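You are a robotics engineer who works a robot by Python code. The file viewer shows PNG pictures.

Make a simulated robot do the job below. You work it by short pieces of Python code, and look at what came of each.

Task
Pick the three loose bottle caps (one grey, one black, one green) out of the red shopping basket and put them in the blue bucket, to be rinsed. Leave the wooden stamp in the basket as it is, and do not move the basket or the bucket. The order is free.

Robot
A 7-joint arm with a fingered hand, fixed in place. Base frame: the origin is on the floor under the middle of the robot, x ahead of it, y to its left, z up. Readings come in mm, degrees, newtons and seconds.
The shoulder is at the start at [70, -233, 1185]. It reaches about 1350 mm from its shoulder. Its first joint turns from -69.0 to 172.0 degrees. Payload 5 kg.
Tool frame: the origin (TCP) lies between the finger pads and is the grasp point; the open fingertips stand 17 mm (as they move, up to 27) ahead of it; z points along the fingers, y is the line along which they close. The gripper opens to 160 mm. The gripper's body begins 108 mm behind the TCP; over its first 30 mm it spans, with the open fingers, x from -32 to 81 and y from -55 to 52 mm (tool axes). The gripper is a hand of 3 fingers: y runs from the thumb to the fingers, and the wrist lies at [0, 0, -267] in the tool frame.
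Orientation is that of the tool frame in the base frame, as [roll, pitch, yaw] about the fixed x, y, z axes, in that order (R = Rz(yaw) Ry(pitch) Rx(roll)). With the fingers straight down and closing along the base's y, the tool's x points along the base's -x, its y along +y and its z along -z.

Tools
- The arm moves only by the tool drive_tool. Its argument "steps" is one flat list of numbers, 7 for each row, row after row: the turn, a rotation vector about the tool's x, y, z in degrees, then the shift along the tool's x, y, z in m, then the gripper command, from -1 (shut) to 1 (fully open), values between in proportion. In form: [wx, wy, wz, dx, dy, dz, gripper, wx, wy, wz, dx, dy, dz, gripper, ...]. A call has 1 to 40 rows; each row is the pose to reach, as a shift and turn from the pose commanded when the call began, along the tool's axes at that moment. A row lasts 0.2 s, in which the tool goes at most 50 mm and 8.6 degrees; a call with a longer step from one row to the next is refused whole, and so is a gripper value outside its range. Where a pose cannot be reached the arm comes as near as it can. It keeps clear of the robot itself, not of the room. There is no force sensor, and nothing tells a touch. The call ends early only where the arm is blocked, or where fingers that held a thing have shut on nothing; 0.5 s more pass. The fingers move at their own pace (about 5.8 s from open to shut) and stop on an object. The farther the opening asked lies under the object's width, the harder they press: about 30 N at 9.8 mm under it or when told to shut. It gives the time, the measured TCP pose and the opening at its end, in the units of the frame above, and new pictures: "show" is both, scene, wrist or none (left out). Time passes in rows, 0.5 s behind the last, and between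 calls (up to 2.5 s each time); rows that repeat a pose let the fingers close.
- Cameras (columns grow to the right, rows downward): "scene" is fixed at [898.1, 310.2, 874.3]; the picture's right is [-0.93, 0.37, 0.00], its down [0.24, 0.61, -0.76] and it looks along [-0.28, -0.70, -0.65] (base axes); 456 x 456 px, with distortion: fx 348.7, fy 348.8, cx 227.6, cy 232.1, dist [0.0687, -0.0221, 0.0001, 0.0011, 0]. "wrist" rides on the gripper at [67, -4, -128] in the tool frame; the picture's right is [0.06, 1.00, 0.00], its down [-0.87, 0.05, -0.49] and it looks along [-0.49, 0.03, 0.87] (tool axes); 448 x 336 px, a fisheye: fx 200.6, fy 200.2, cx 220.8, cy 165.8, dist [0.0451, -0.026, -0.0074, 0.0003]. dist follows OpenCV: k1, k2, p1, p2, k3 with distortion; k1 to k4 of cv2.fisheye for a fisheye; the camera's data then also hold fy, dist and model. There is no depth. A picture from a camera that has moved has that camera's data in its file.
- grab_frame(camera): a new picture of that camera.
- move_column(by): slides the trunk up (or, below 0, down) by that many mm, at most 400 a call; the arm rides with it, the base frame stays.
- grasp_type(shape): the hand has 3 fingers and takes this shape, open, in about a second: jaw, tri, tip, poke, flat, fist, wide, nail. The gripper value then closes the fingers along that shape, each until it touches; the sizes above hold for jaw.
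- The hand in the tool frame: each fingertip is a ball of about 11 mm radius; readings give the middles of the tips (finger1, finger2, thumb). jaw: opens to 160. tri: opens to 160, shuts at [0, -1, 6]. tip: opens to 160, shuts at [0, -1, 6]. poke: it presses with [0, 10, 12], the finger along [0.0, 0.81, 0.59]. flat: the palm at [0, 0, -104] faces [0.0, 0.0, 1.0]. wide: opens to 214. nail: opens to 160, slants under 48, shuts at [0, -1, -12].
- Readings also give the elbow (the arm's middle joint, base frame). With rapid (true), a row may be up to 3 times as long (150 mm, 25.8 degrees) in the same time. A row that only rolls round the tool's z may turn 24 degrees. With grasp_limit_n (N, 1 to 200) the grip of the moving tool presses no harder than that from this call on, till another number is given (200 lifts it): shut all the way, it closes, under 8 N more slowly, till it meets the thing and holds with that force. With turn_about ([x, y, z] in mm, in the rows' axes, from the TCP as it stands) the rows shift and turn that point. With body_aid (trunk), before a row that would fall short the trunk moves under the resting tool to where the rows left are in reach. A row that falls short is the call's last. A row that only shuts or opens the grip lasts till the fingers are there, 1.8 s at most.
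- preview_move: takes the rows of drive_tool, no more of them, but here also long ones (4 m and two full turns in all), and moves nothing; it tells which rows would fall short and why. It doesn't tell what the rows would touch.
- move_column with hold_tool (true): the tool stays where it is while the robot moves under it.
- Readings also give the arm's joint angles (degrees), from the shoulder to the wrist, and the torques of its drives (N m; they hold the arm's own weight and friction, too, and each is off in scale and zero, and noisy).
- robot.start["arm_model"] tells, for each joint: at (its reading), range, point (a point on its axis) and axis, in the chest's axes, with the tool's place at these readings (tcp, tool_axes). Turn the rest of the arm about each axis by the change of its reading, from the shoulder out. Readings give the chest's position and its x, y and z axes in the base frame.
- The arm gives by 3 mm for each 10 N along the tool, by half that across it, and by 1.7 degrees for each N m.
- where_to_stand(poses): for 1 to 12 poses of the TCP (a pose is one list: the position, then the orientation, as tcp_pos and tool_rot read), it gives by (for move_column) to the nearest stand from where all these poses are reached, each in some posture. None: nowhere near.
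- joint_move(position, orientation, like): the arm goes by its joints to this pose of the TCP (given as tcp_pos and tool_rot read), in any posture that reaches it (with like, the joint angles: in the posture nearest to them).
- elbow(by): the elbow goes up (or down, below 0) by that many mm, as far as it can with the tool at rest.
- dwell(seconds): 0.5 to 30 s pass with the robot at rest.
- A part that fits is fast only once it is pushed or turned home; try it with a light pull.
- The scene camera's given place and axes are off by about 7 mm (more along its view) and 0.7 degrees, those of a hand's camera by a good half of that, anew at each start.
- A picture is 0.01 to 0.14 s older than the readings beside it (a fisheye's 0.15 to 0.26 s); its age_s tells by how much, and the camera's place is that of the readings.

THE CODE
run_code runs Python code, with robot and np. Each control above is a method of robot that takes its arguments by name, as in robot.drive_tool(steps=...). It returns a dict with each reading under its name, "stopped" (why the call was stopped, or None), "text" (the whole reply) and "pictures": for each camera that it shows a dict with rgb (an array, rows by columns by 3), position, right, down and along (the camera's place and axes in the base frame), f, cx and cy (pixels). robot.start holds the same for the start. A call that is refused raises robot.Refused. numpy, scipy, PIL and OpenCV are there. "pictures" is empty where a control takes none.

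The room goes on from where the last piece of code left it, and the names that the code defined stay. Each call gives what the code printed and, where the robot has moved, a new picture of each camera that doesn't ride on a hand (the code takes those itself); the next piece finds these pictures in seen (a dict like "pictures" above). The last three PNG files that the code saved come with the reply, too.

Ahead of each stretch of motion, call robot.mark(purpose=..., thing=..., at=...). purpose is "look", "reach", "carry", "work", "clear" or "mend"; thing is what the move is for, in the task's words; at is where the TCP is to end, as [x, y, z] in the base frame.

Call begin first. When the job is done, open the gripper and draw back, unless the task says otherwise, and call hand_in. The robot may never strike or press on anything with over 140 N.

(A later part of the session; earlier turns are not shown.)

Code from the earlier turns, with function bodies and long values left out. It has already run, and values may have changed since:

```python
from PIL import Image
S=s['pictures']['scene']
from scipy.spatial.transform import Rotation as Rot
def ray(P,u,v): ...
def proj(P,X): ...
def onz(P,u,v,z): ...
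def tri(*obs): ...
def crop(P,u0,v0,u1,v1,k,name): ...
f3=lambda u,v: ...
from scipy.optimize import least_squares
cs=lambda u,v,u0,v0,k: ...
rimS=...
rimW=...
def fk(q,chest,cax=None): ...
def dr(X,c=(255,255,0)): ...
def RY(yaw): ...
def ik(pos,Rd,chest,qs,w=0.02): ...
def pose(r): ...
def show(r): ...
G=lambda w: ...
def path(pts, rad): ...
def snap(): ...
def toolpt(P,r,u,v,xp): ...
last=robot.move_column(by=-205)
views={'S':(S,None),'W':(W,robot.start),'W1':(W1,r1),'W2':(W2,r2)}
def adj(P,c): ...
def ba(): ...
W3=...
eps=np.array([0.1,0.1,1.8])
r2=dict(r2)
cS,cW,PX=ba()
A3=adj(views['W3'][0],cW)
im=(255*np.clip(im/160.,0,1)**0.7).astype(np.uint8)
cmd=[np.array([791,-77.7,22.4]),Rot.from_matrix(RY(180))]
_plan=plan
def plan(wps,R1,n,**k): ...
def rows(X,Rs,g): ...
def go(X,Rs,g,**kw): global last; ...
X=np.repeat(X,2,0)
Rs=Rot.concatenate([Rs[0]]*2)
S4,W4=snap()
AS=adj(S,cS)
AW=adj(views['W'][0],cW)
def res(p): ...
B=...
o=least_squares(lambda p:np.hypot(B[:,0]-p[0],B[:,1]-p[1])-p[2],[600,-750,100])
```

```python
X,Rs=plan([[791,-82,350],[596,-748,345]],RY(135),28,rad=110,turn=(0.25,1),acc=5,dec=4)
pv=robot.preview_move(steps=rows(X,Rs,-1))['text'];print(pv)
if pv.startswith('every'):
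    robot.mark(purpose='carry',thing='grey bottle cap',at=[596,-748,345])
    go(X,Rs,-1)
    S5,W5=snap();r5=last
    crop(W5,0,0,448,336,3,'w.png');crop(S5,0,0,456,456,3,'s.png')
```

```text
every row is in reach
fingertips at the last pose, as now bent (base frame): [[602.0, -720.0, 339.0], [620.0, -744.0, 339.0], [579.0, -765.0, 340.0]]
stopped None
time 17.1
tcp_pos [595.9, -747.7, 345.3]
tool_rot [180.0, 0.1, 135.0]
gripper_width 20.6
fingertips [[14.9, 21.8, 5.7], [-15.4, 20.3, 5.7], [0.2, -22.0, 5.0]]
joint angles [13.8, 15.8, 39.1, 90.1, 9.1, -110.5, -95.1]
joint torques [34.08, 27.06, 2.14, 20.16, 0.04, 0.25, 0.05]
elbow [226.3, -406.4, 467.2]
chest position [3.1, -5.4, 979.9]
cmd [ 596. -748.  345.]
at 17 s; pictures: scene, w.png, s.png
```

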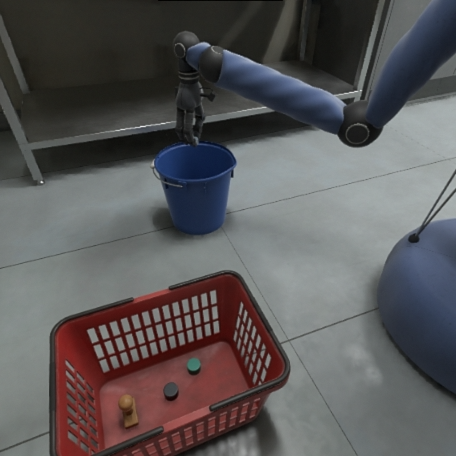

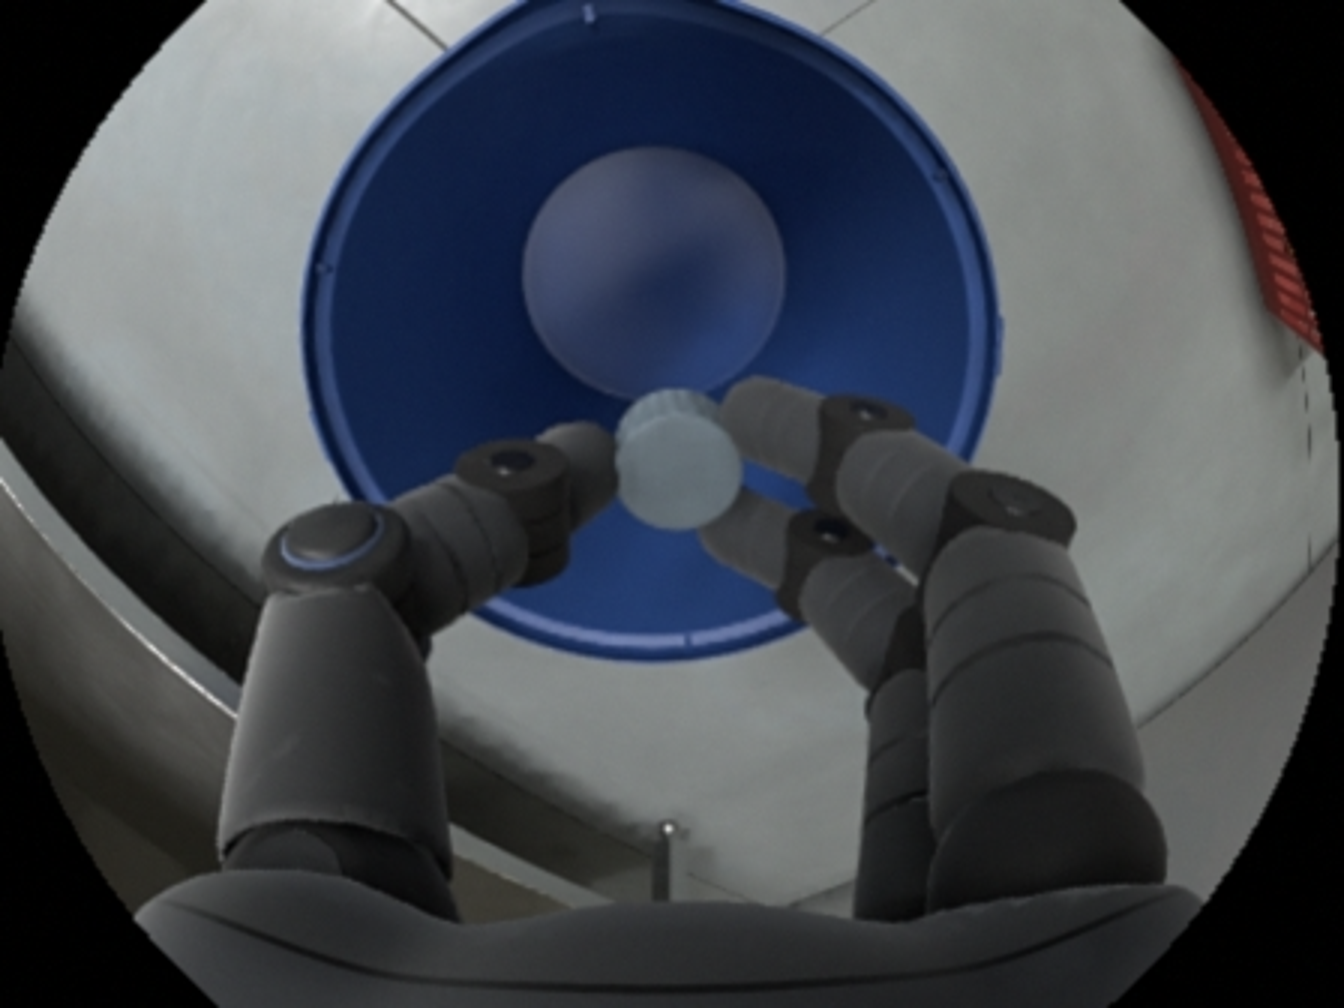

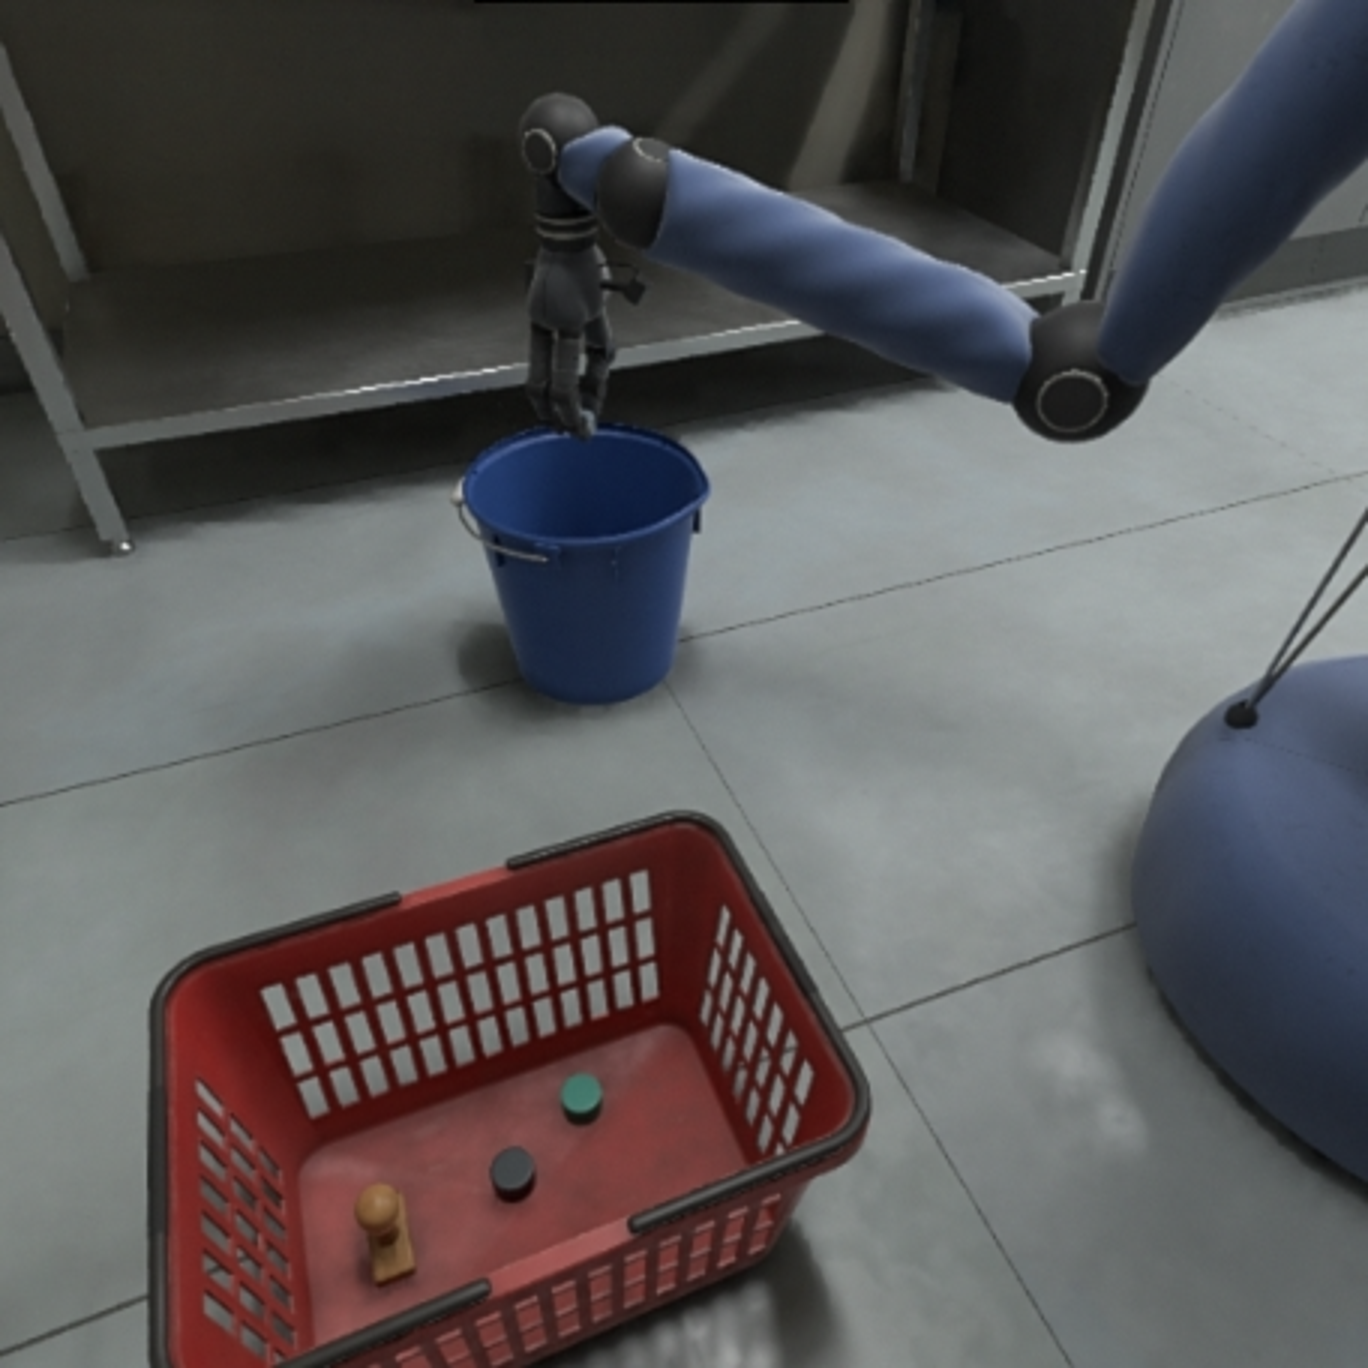

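```python
A5=adj(W5,cW)
def circ(P,L,z):
    B=np.array([onz(P,*f3(u,v),z) for u,v in L]);o=least_squares(lambda p:np.hypot(B[:,0]-p[0],B[:,1]-p[1])-p[2],[*B.mean(0)[:2],100]);return o.x,o.fun
print('floor',circ(A5,[(523,272),(560,180),(655,146),(745,180),(786,272),(750,360),(565,368)],5))
outer=[(302,320),(330,200),(330,470),(530,641),(655,661),(780,637),(985,440),(996,300),(950,160),(860,62)]
for z in (255,265,275): print(z,circ(A5,outer,z))
outS=[cs(u,v,140,130,8) for u,v in [(113,265),(150,340),(450,412),(560,394),(600,104),(470,87),(340,96),(230,133),(150,192)]]
def res(p):
    r=[]
    for P,L in((AS,outS),(A5,[f3(*a) for a in outer])):
        for u,v in L:
            x=onz(P,u,v,p[2]); r.append(np.hypot(x[0]-p[0],x[1]-p[1])-p[3])
    return r
o=least_squares(res,[600,-700,250,130]);print(o.x,np.array(o.fun))
q=np.array(last['joint angles']);ch=np.array(last['chest position'])
p,_=fk(q,ch,last['chest axes']);print(p,proj(AS,p[3:])*3+1)
for pos in ([600,-752,30],[615,-767,30],[600,-752,40],[615,-767,40],[600,-752,50]):
    qq,e=ik(np.array(pos),RY(135),ch,q);p,_=fk(qq,ch);print(pos,qq,p[3],p[4],p[5])
```

```text
floor (array([ 593.9, -754.2,  101.6]), array([-0.9,  1.4, -1.1,  0.2,  0.4, -0.3,  0.3]))
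255 (array([ 596.7, -755.8,  142.9]), array([-0.5, -0.8,  2. , -0.2, -0.6, -1. ,  2.3, -1.1, -0.3,  0.3]))
265 (array([ 594.3, -753.3,  136.3]), array([-0.5, -0.8,  1.9, -0.2, -0.6, -1. ,  2.2, -1.1, -0.3,  0.3]))
275 (array([ 591.9, -750.8,  129.7]), array([-0.5, -0.8,  1.8, -0.1, -0.5, -0.9,  2.1, -1. , -0.3,  0.3]))
[ 592.7 -753.8  266.2  138.1] [ 0.3  2.9  4.1  3.2  5.3  5.   5.7  1.2 -2.6 -4.6 -4.8 -2.  -3.  -2.8
 -2.6  1.  -2.4 -2.1 -1.9]
[[  70.6 -147.9  980. ]
 [  70.6 -235.8  979.8]
 [ 109.1 -281.3  822.2]
 [ 226.  -410.4  467.7]
 [ 536.9 -678.2  581.6]
 [ 593.3 -745.9  615.1]
 [ 593.7 -746.   560.1]
 [ 594.9 -746.5  348.3]] [[1072.3  374.9]
 [ 642.1  198. ]
 [ 559.2  144.9]
 [ 563.5  209. ]
 [ 577.6  415.2]]
[600, -752, 30] [ 17.5  14.9  42.9  51.    5.1 -73.8 -94.9] [ 258.  -405.1  477.4] [ 541.7 -682.8  323.1] [ 599.9 -752.   296.8]
[615, -767, 30] [ 19.9  17.   42.4  46.3   4.8 -72.1 -94.6] [ 276.7 -424.3  491.7] [ 556.9 -698.7  325.8] [ 614.9 -767.   296.8]
[600, -752, 40] [ 17.1  14.6  42.9  53.    5.3 -75.2 -95. ] [ 255.  -402.1  475.3] [ 541.5 -682.2  330.9] [ 599.9 -752.   306.8]
[615, -767, 40] [ 19.4  16.6  42.4  48.4   5.  -73.6 -94.8] [ 273.2 -420.7  488.9] [ 556.6 -697.9  333.4] [ 614.9 -767.   306.8]
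[600, -752, 50] [ 16.8  14.3  42.9  54.8   5.6 -76.6 -95.2] [ 252.1 -399.5  473.4] [ 541.3 -681.6  338.7] [ 599.9 -752.   316.8]
at 17 s; pictures: none, as the robot has not moved
```

```python
BC=np.array([594,-754.])
T=[622.5,-782.5,27]
X,Rs=plan([[620,-780,150],T],RY(135),13,rad=80,acc=2,dec=6)
pv=robot.preview_move(steps=rows(X,Rs,-1))['text'];print(pv)
if pv.startswith('every'):
    robot.mark(purpose='carry',thing='grey bottle cap',at=T)
    go(X,Rs,-1)
    S6,W6=snap();r6=last
    crop(W6,0,0,448,336,3,'w.png');crop(S6,120,90,300,250,7,'s.png')
```

```text
every row is in reach
fingertips at the last pose, as now bent (base frame): [[628.0, -756.0, 21.0], [647.0, -779.0, 21.0], [607.0, -798.0, 22.0]]
stopped None
time 20.2
tcp_pos [621.7, -781.4, 27.4]
tool_rot [180.0, 0.1, 135.0]
gripper_width 20.6
fingertips [[14.9, 21.8, 5.7], [-15.4, 20.3, 5.7], [-0.5, -20.9, 5.5]]
joint angles [21.7, 18.5, 42.7, 43.1, 5.8, -70.7, -96.4]
joint torques [39.41, 27.26, 0.41, 19.16, 0.01, 0.23, 0.03]
elbow [291.0, -434.4, 502.3]
chest position [3.4, -5.6, 979.7]
cmd [ 622.5 -782.5   27. ]
at 20 s; pictures: scene, w.png, s.png
```

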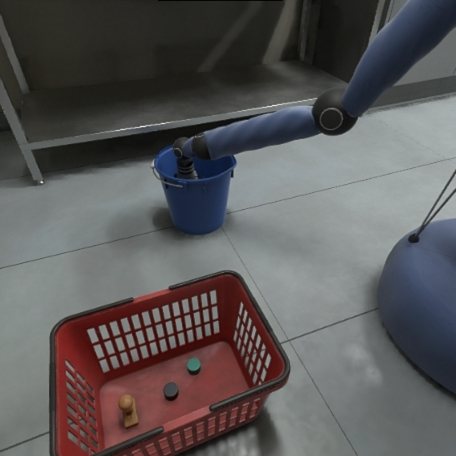

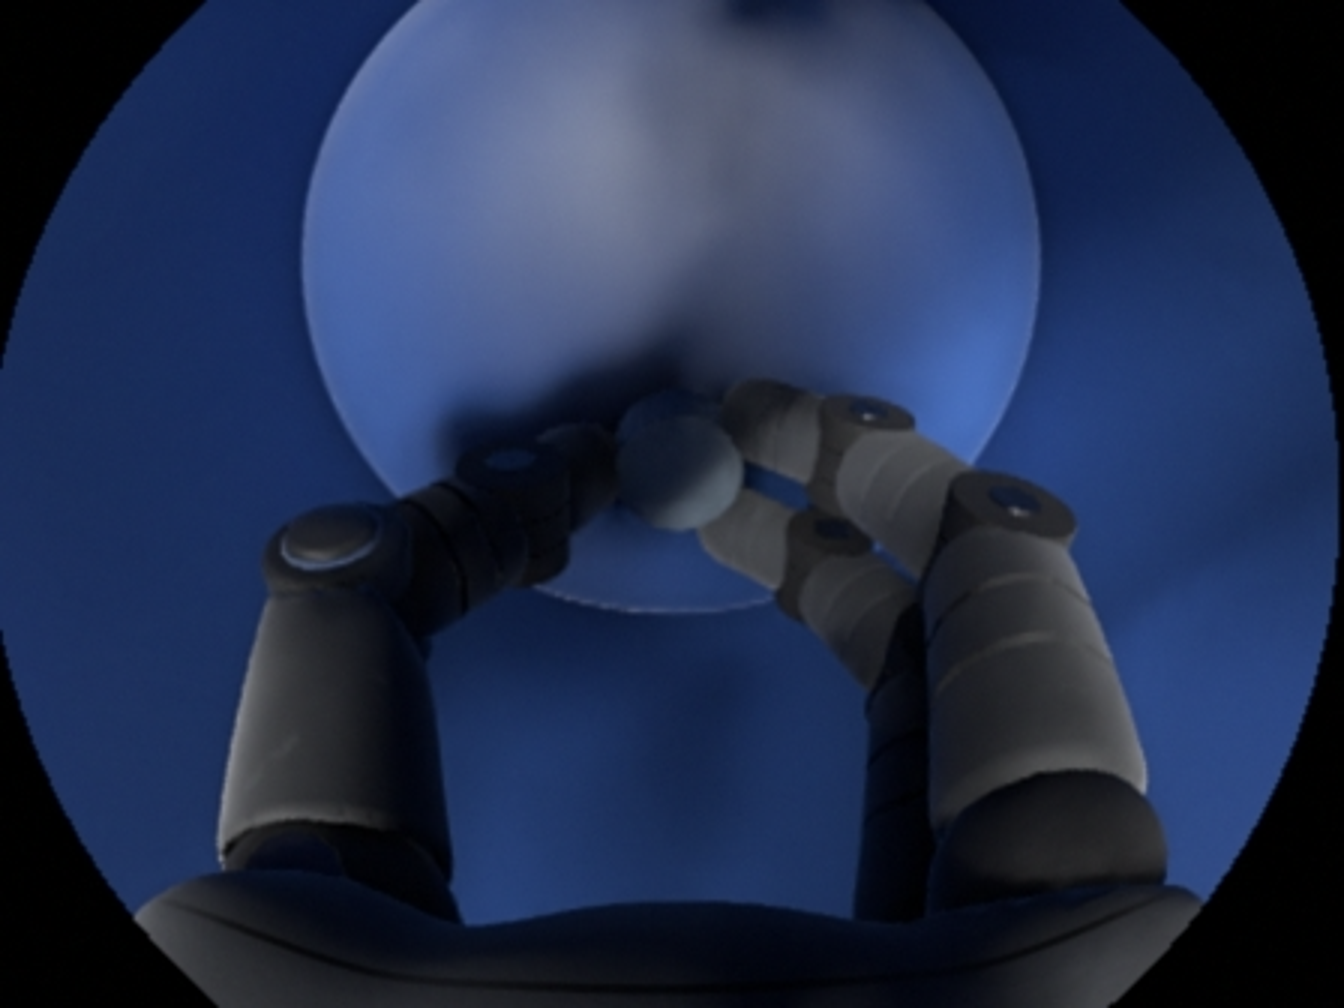

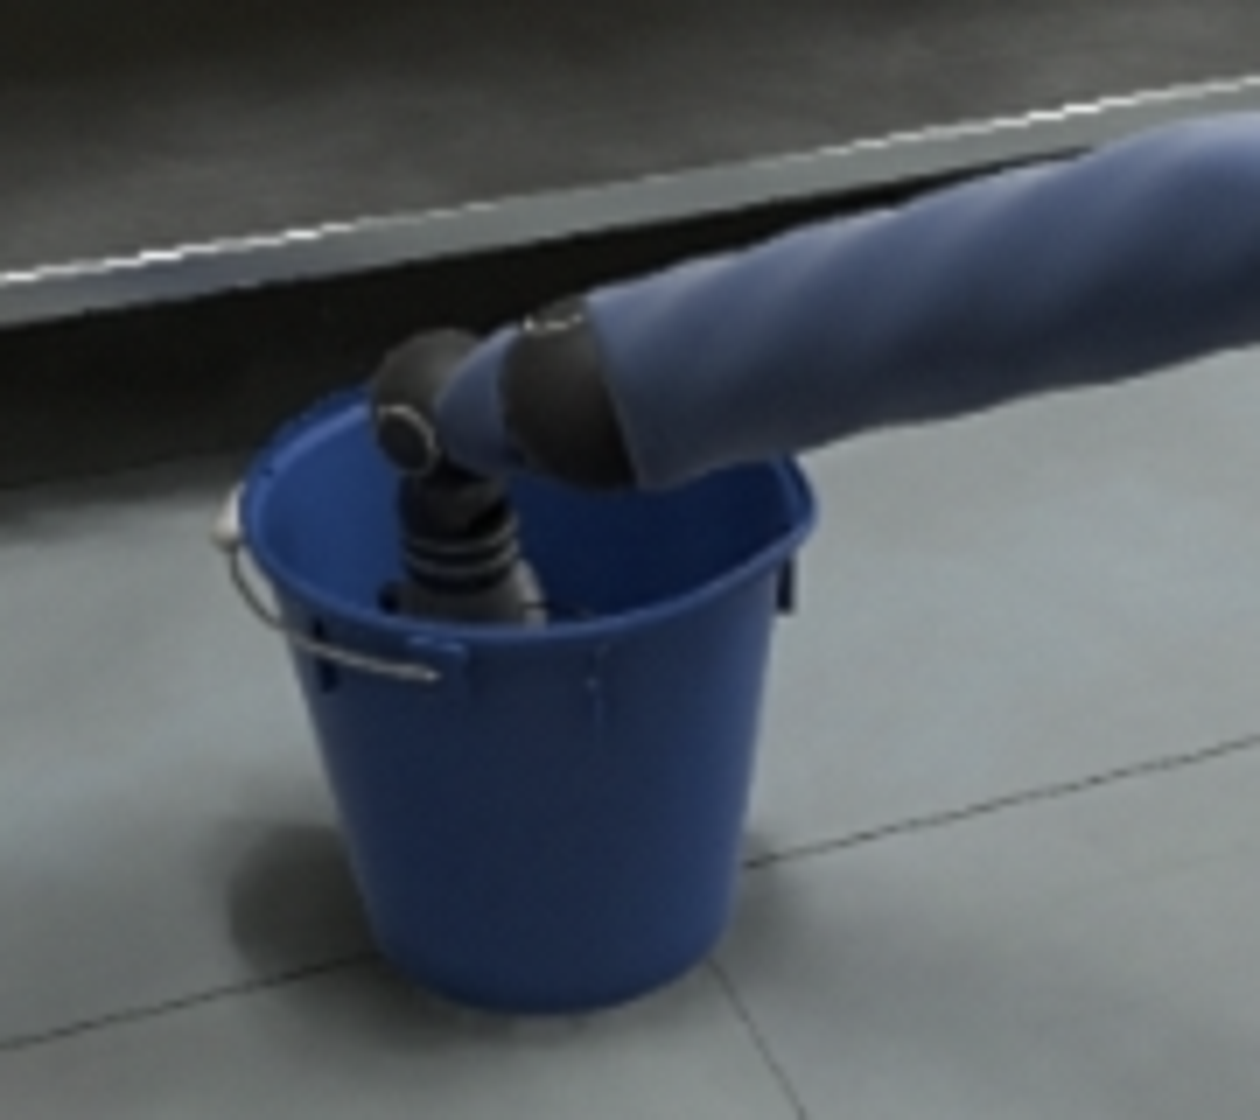

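```python
A6=adj(W6,cW)
for z in (0,5,10): print(z,circ(A6,[(302,270),(335,110),(415,3),(350,440),(660,612),(1000,425),(1041,260),(1000,90)],z))
robot.mark(purpose='clear',thing='grey bottle cap',at=[612,-752,325])
X,Rs=plan([[620,-780,170],[612,-752,325]],RY(135),9,rad=120,acc=3,dec=1)
X=np.vstack([cmd[0],X]);Rs=Rot.concatenate([cmd[1],Rs])
g=[G(44)]*3+[G(56)]*7
pv=robot.preview_move(steps=rows(X,Rs,g))['text'];print(pv, np.linalg.norm(np.diff(X,axis=0),axis=1))
go(X,Rs,g)
S7,W7=snap();r7=last
crop(W7,0,0,448,336,3,'w.png')
```

```text
0 (array([ 595.2, -755.5,  105.5]), array([-0.2, -0.2, -0.4,  1.1, -0.8,  0.5, -0.5,  0.5]))
5 (array([ 594.5, -755. ,  102.1]), array([-0.2, -0.2, -0.4,  1.1, -0.8,  0.5, -0.4,  0.5]))
10 (array([ 593.7, -754.4,   98.7]), array([-0.2, -0.2, -0.4,  1.1, -0.8,  0.4, -0.4,  0.4]))
every row is in reach
fingertips at the last pose, as now bent (base frame): [[617.0, -725.0, 319.0], [636.0, -748.0, 319.0], [597.0, -767.0, 320.0]] [ 8.5 20.6 32.6 44.7 44.7 44.7 44.7 44.7 14.9]
stopped None
time 23.4
tcp_pos [610.7, -751.0, 323.6]
tool_rot [179.9, 0.3, 135.0]
gripper_width 55.4
fingertips [[14.7, 39.3, 5.7], [-15.2, 37.4, 6.3], [-0.7, -40.4, 5.4]]
joint angles [14.6, 16.1, 38.1, 86.6, 10.4, -107.7, -95.7]
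joint torques [36.12, 27.04, 2.52, 19.93, -0.08, 0.13, -0.02]
elbow [234.5, -414.2, 471.5]
chest position [3.1, -5.4, 980.0]
cmd [ 612. -752.  325.]
at 23 s; pictures: scene, w.png
```

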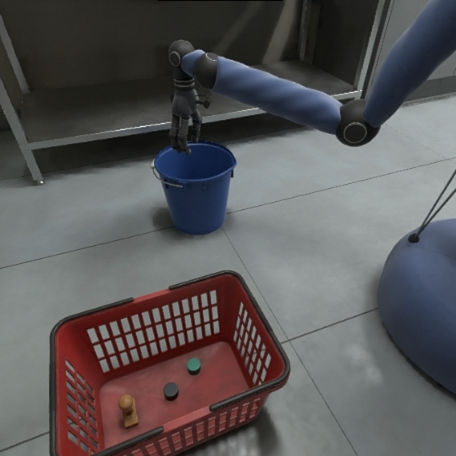

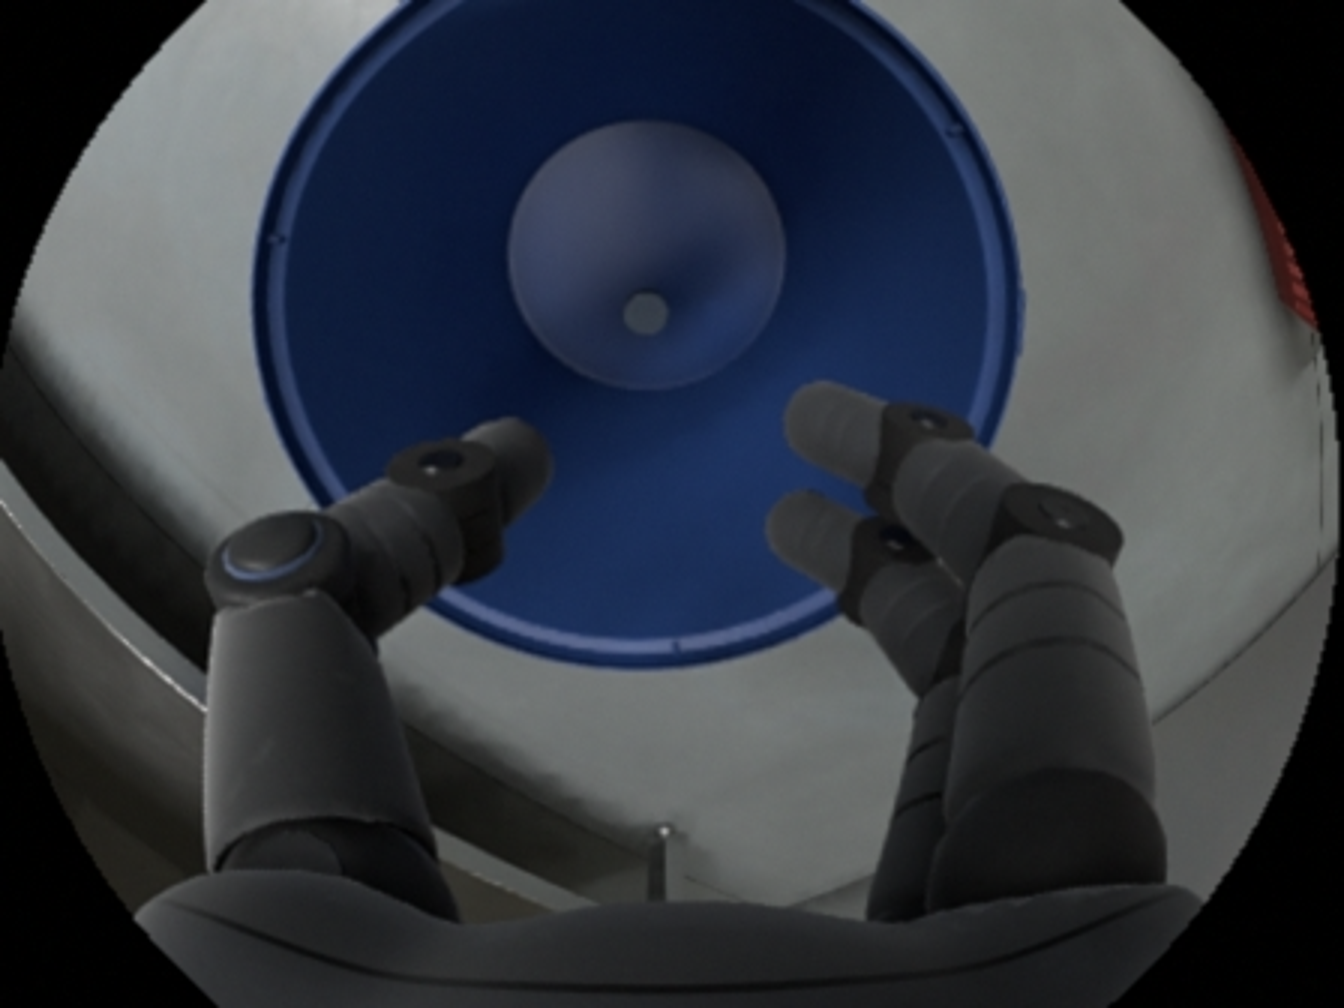

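```python
print('grey in bucket',onz(adj(W7,cW),*f3(646,314),20))
T=[871.5,-120,24]
X,Rs=plan([[871.5,-120,330],T],RY(170),27,rad=140,turn=(0,0.7),acc=3,dec=8)
pv=robot.preview_move(steps=rows(X,Rs,G(58)))['text'];print(pv, np.linalg.norm(np.diff(X,axis=0),axis=1))
if pv.startswith('every'):
    robot.mark(purpose='reach',thing='black bottle cap',at=T)
    go(X,Rs,G(56))
    S8,W8=snap();r8=last
    crop(W8,0,0,448,336,3,'w.png')
```

```text
grey in bucket [ 621.6 -778.5   20. ]
every row is in reach
fingertips at the last pose, as now bent (base frame): [[863.0, -79.0, 18.0], [893.0, -85.0, 18.0], [864.0, -160.0, 19.0]] [20.3 32.3 44.3 44.3 44.3 44.3 44.3 44.3 44.3 44.3 44.3 44.3 44.3 44.2
 44.  43.9 44.  44.2 39.1 33.9 28.6 23.4 18.2 13.   7.8  2.6]
stopped None
time 29.1
tcp_pos [872.4, -119.7, 23.8]
tool_rot [-180.0, 0.0, 169.7]
gripper_width 55.4
fingertips [[14.4, 38.0, 6.7], [-15.2, 37.4, 6.3], [-0.7, -40.4, 5.4]]
joint angles [34.3, -5.4, -4.9, 31.3, 4.1, -65.6, -76.3]
joint torques [57.8, -5.3, 0.76, 17.79, -0.05, 0.12, 0.0]
elbow [416.6, -174.3, 541.1]
chest position [3.6, -1.8, 980.0]
cmd [ 871.5 -120.    24. ]
at 29 s; pictures: scene, w.png
```

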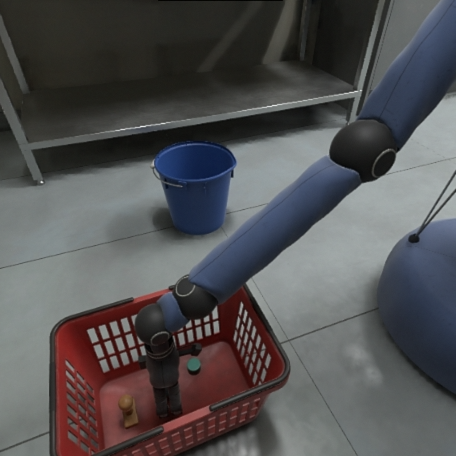

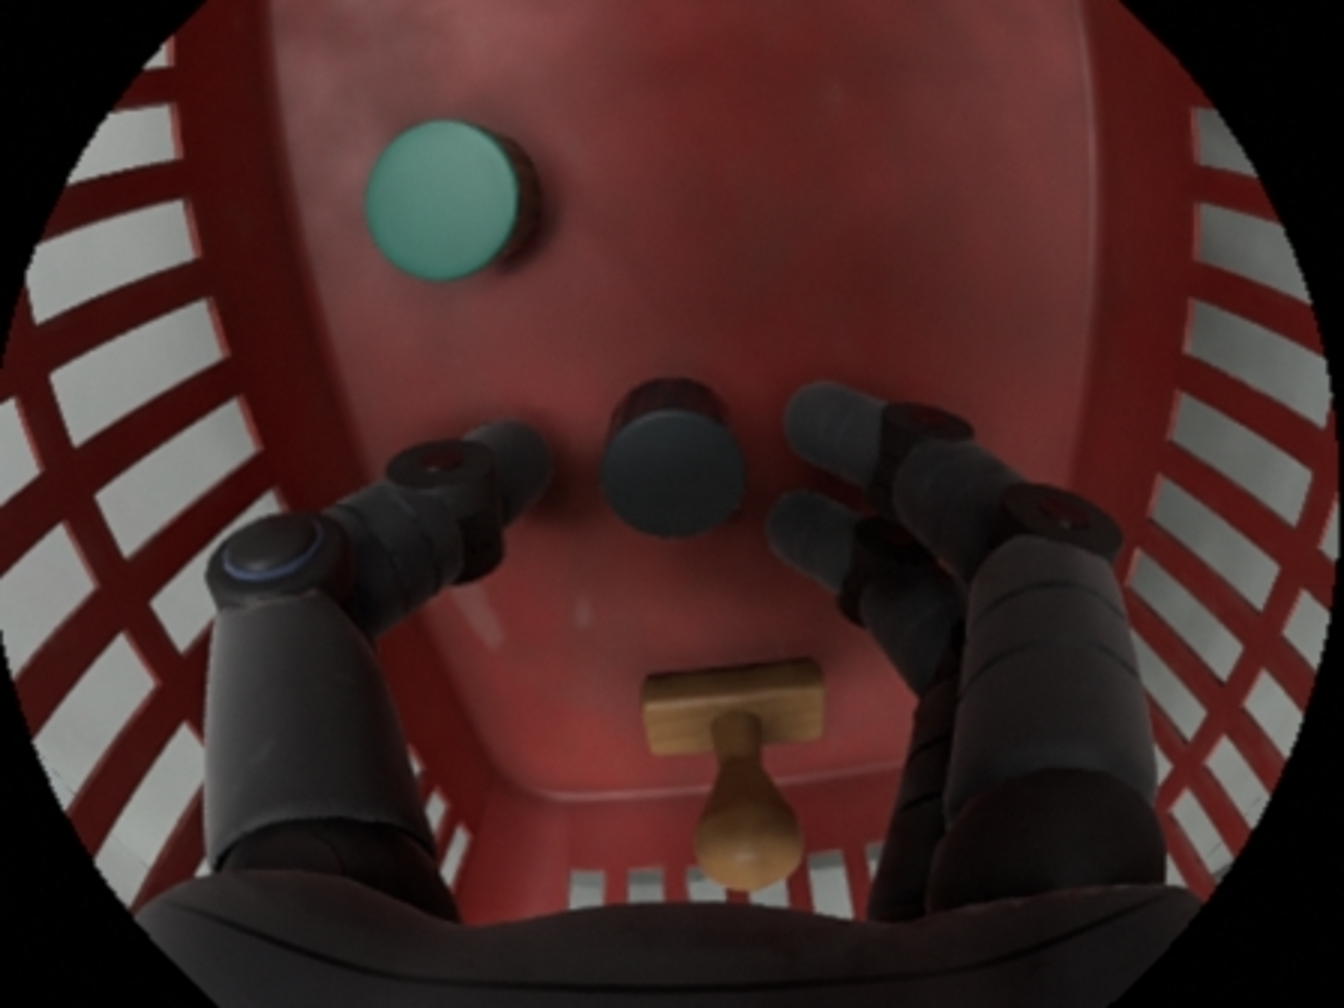

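```python
A8=adj(W8,cW)
print('black',onz(A8,*f3(673,474),24),'green',onz(A8,*f3(442,200),24),W8['position'])
robot.mark(purpose='reach',thing='black bottle cap',at=cmd[0].tolist())
go(np.array([cmd[0]]),Rot.concatenate([cmd[1]]),-1)
S9,W9=snap();crop(W9,100,80,350,240,5,'w.png')
```

```text
black [ 870.6 -119.    24. ] green [ 800.4 -158.7   24. ] [ 806.6 -113.   150.4]
stopped None
time 30.9
tcp_pos [872.2, -119.9, 24.0]
tool_rot [-180.0, 0.1, 169.7]
gripper_width 23.7
fingertips [[15.2, 24.6, 5.3], [-15.0, 22.3, 6.3], [-0.1, -23.0, 5.0]]
joint angles [34.2, -5.4, -5.0, 31.5, 4.1, -65.7, -76.3]
joint torques [57.54, -5.43, 0.11, 17.79, -0.08, 0.26, 0.04]
elbow [415.3, -175.7, 539.4]
chest position [3.5, -1.8, 979.9]
cmd [ 871.5 -120.    24. ]
at 31 s; pictures: scene, w.png
```

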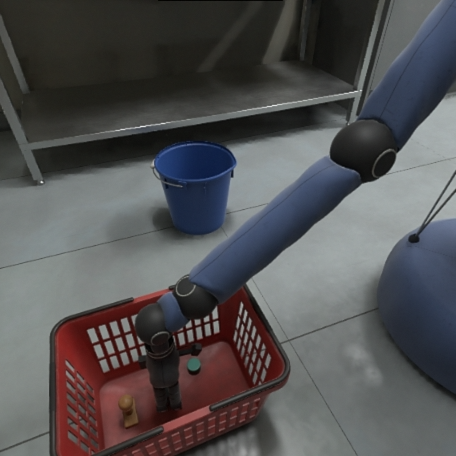

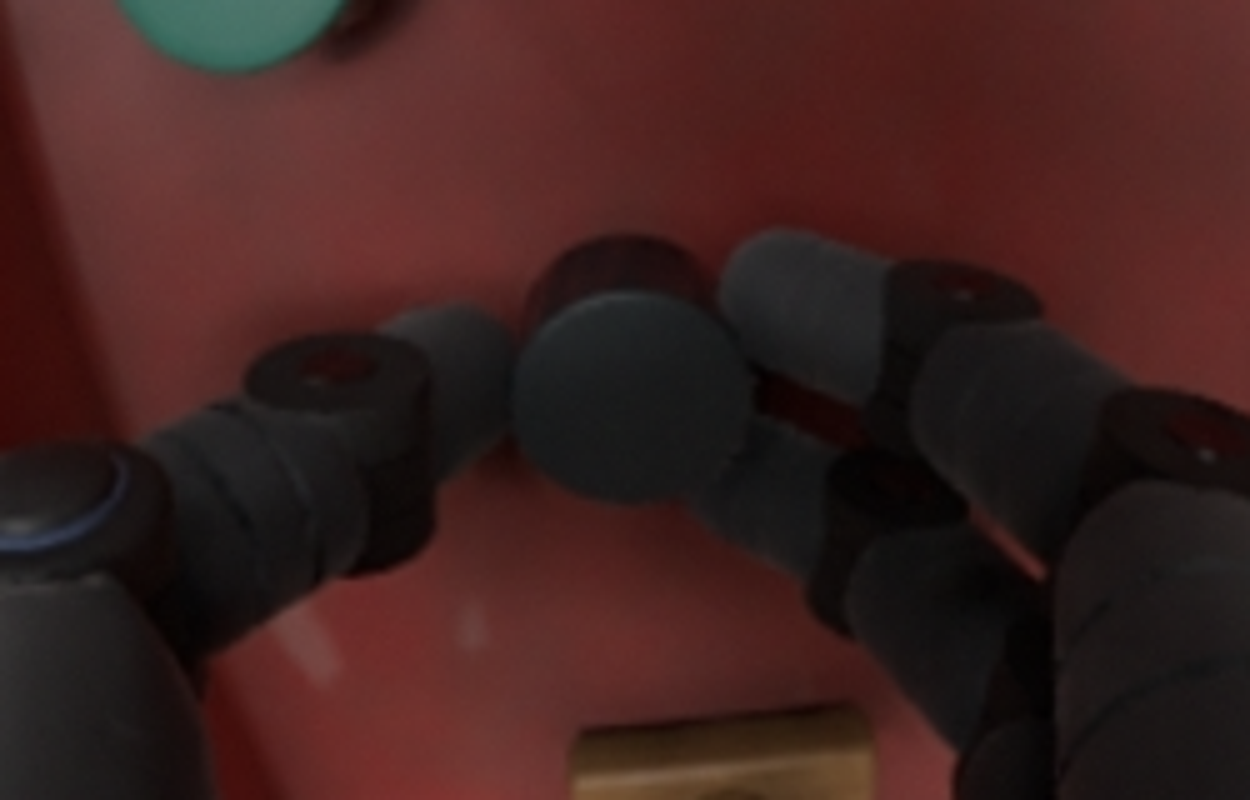

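```python
T=[598,-745.5,30]
X,Rs=plan([[866,-120,340],[598,-745.5,345],T],RY(135),37,rad=[130,125],turn=(0.2,0.72),acc=4,dec=8)
pv=robot.preview_move(steps=rows(X,Rs,-1))['text'];print(pv, np.linalg.norm(np.diff(X,axis=0),axis=1).max())
if pv.startswith('every'):
    robot.mark(purpose='carry',thing='black bottle cap',at=T)
    go(X,Rs,-1)
    S10,W10=snap()
    crop(W10,0,0,448,336,3,'w.png');crop(S10,120,90,300,250,7,'s.png')
```

```text
every row is in reach
fingertips at the last pose, as now bent (base frame): [[605.0, -718.0, 24.0], [624.0, -741.0, 24.0], [582.0, -762.0, 25.0]] 39.6829259709654
stopped None
time 38.7
tcp_pos [597.6, -746.8, 28.6]
tool_rot [-180.0, 0.0, 135.1]
gripper_width 24.0
fingertips [[15.2, 24.6, 5.3], [-15.0, 22.3, 6.3], [0.1, -22.7, 4.2]]
joint angles [17.2, 13.8, 43.4, 53.2, 8.5, -74.6, -98.5]
joint torques [36.82, 25.16, -0.01, 19.71, -0.07, 0.21, 0.01]
elbow [255.0, -392.7, 474.6]
chest position [3.4, -3.9, 979.4]
cmd [ 598.  -745.5   30. ]
at 39 s; pictures: scene, w.png, s.png
```

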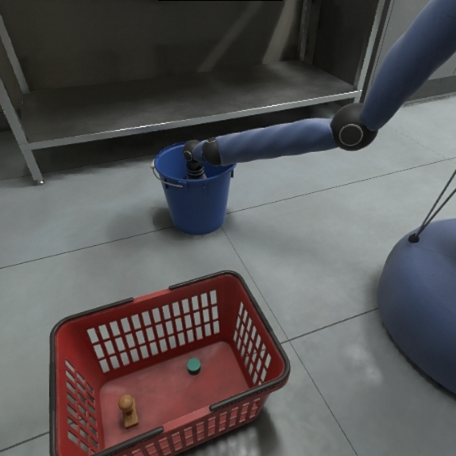

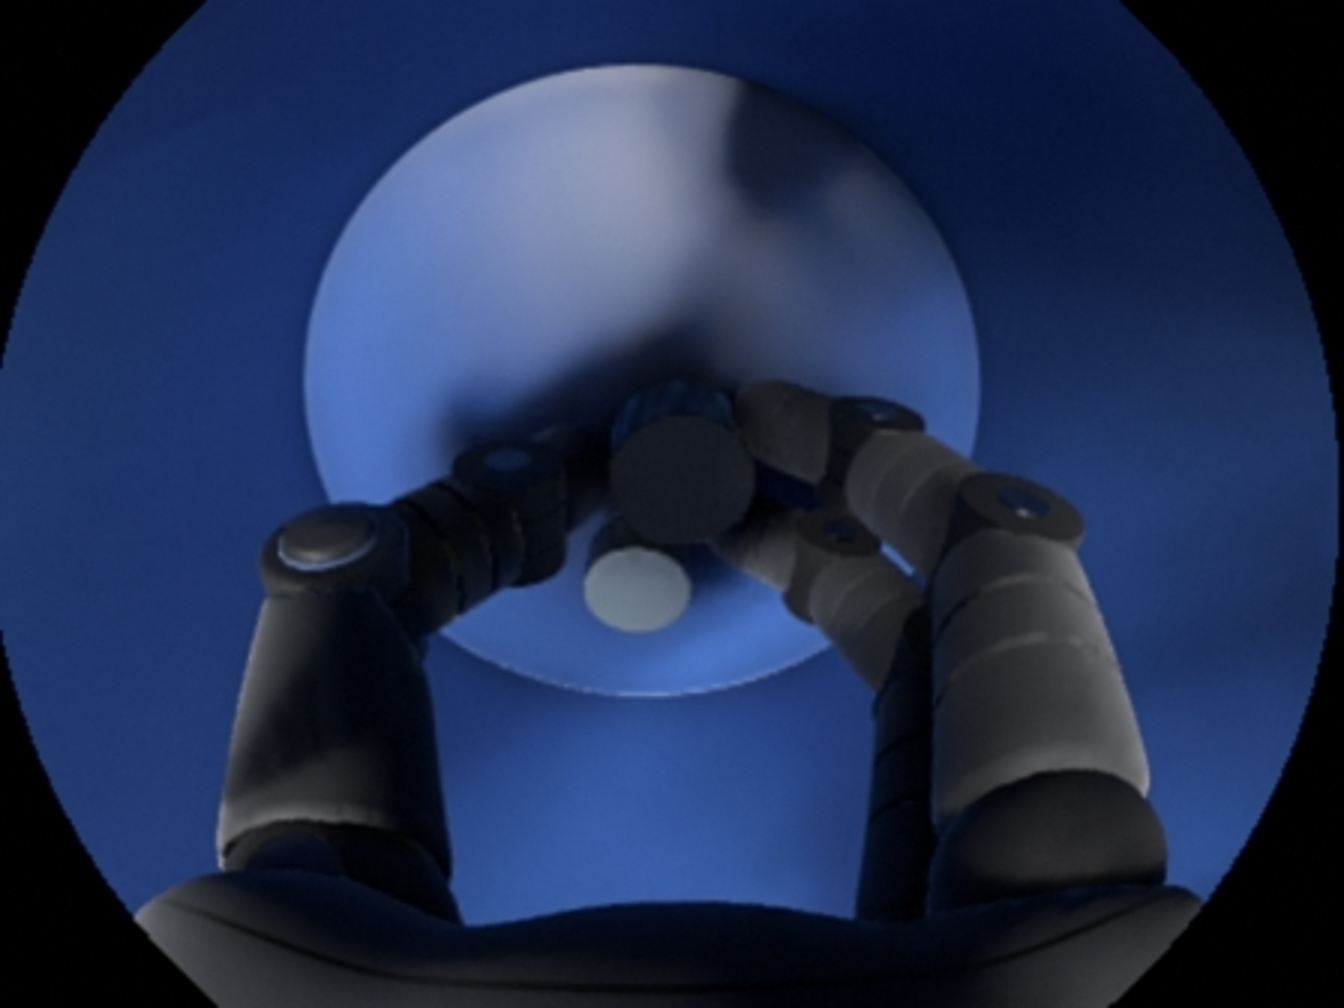

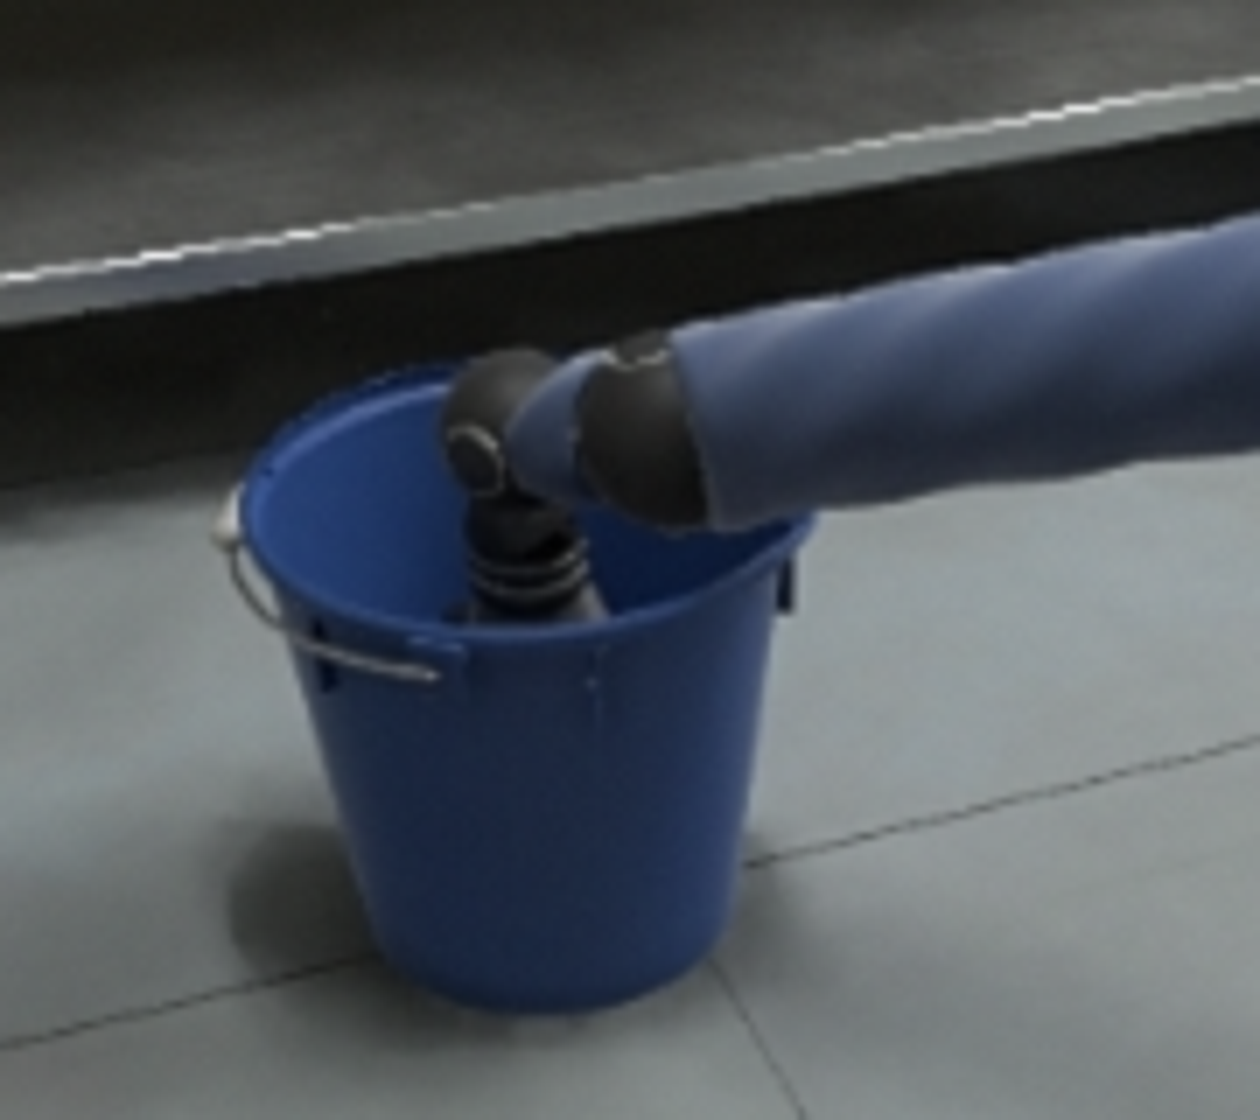

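```python
def sh(P,c): Q=dict(adj(P,cS));Q['position']=Q['position']-np.array(c);return Q
print('box',tri((sh(S,(564.6,-169.1,540.7)),*f3(841,238)),(sh(S,(797,-76,346.8)),*f3(477,764))),tri((sh(S,(564.6,-169.1,540.7)),*f3(1078,219)),(sh(S,(797,-76,346.8)),*f3(731,714))))
robot.mark(purpose='clear',thing='black bottle cap',at=[606,-720,325])
X,Rs=plan([[598,-747,190],[606,-720,325]],RY(128),9,rad=120,turn=(.5,1),acc=3,dec=1)
X=np.vstack([cmd[0],X]);Rs=Rot.concatenate([cmd[1],Rs])
g=[G(46)]*3+[G(58)]*7
pv=robot.preview_move(steps=rows(X,Rs,g))['text'];print(pv, np.linalg.norm(np.diff(X,axis=0),axis=1))
go(X,Rs,g)
S11,W11=snap()
crop(W11,0,0,448,336,3,'w.png')
```

```text
box (array([ 52. ,  -1.3, 161.8]), [0.04490620016457942, 0.04490620016454524]) (array([-82.7,   7.6, 156.7]), [0.6377105590500192, 0.6377105590499602])
every row is in reach
fingertips at the last pose, as now bent (base frame): [[616.0, -693.0, 319.0], [632.0, -718.0, 319.0], [588.0, -733.0, 320.0]] [ 8.4 20.3 32.3 44.2 44.2 44.2 44.2 44.2 14.7]
stopped None
time 42.0
tcp_pos [605.5, -720.6, 325.2]
tool_rot [-179.9, 0.2, 128.1]
gripper_width 57.8
fingertips [[15.3, 39.0, 5.9], [-14.8, 39.0, 6.1], [0.6, -41.7, 5.8]]
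joint angles [12.2, 15.6, 34.5, 90.0, 16.0, -109.1, -90.3]
joint torques [34.71, 25.55, 3.76, 19.72, -0.06, 0.12, -0.01]
elbow [215.2, -403.3, 465.0]
chest position [3.7, -6.2, 980.0]
cmd [ 606. -720.  325.]
at 42 s; pictures: scene, w.png
```

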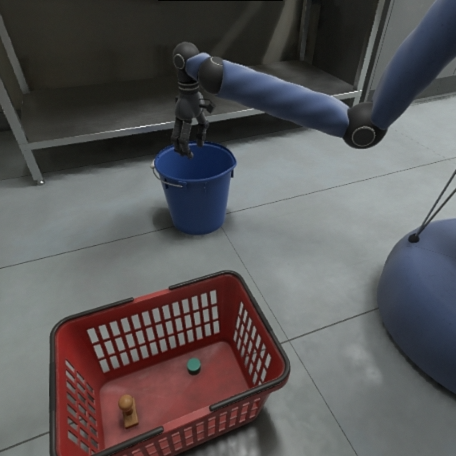

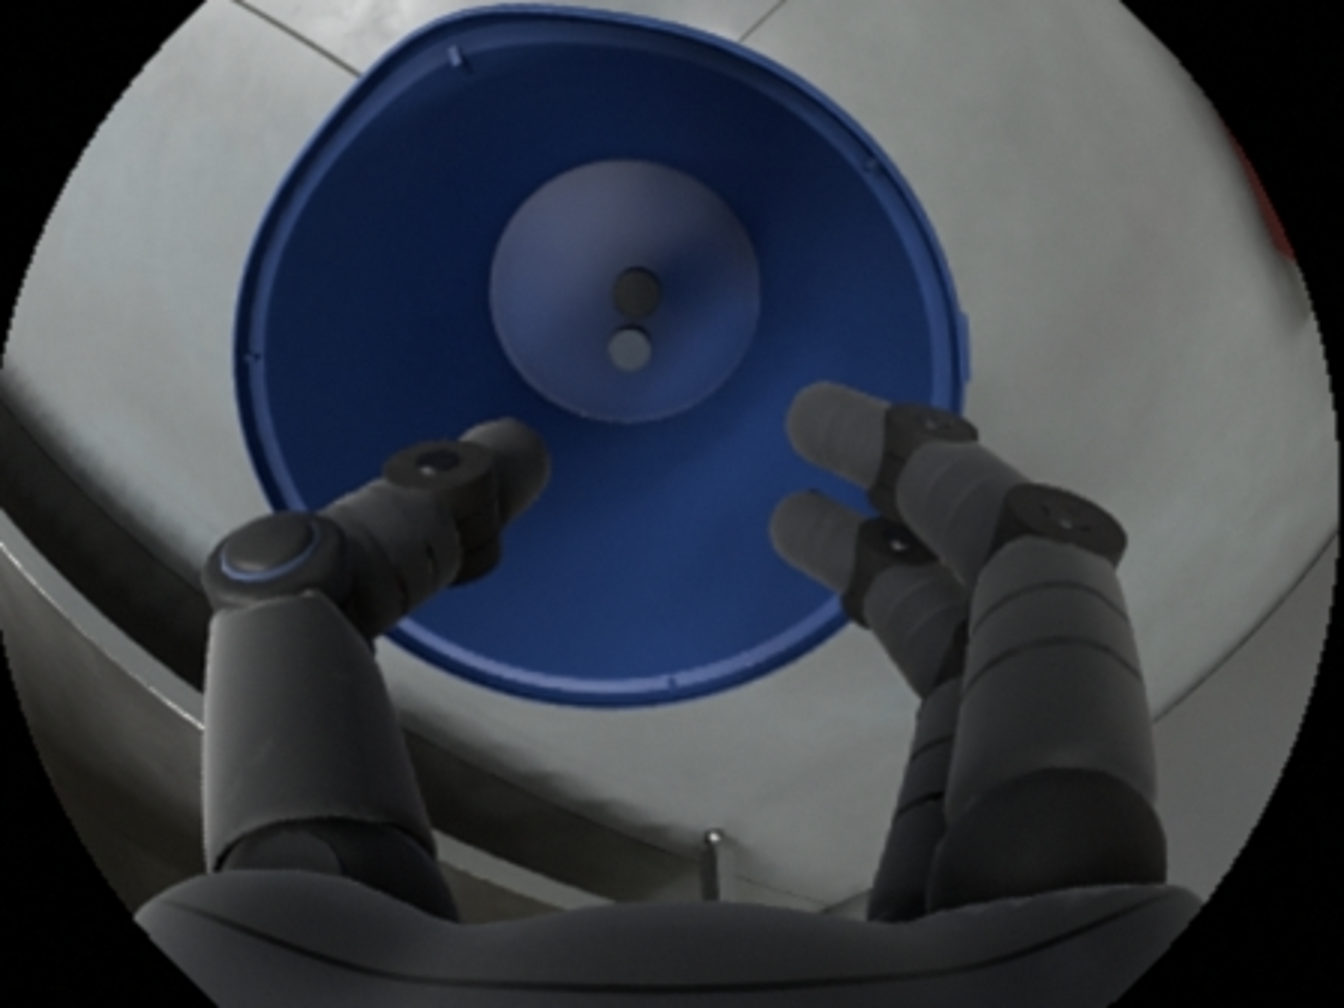

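```python
A11=adj(W11,cW)
print('in bucket',onz(A11,*f3(630,351),20),onz(A11,*f3(637,293),26))
T=[799.3,-158.7,24]
X,Rs=plan([[799,-146,330],[799.3,-158.7,70],T],RY(90),26,rad=[120,40],turn=(0,0.62),acc=3,dec=8)
pv=robot.preview_move(steps=rows(X,Rs,G(58)))['text'];print(pv, np.linalg.norm(np.diff(X,axis=0),axis=1).max())
if pv.startswith('every'):
    robot.mark(purpose='reach',thing='green bottle cap',at=T)
    go(X,Rs,G(58))
    S12,W12=snap()
    crop(W12,0,0,448,336,3,'w.png')
```

```text
in bucket [ 622.9 -778.1   20. ] [ 598.1 -740.4   26. ]
every row is in reach
fingertips at the last pose, as now bent (base frame): [[838.0, -144.0, 18.0], [838.0, -174.0, 18.0], [758.0, -159.0, 19.0]] 42.88166585506434
stopped None
time 47.4
tcp_pos [798.7, -158.9, 22.9]
tool_rot [-180.0, 0.0, 89.8]
gripper_width 57.9
fingertips [[15.3, 39.0, 5.9], [-14.8, 39.0, 6.1], [0.6, -41.7, 5.8]]
joint angles [23.0, -8.0, 1.8, 50.1, 25.9, -71.1, -23.1]
joint torques [48.86, -6.79, -2.69, 18.77, -0.07, 0.22, 0.0]
elbow [321.9, -155.9, 484.1]
chest position [4.0, -2.2, 979.0]
cmd [ 799.3 -158.7   24. ]
at 47 s; pictures: scene, w.png
```

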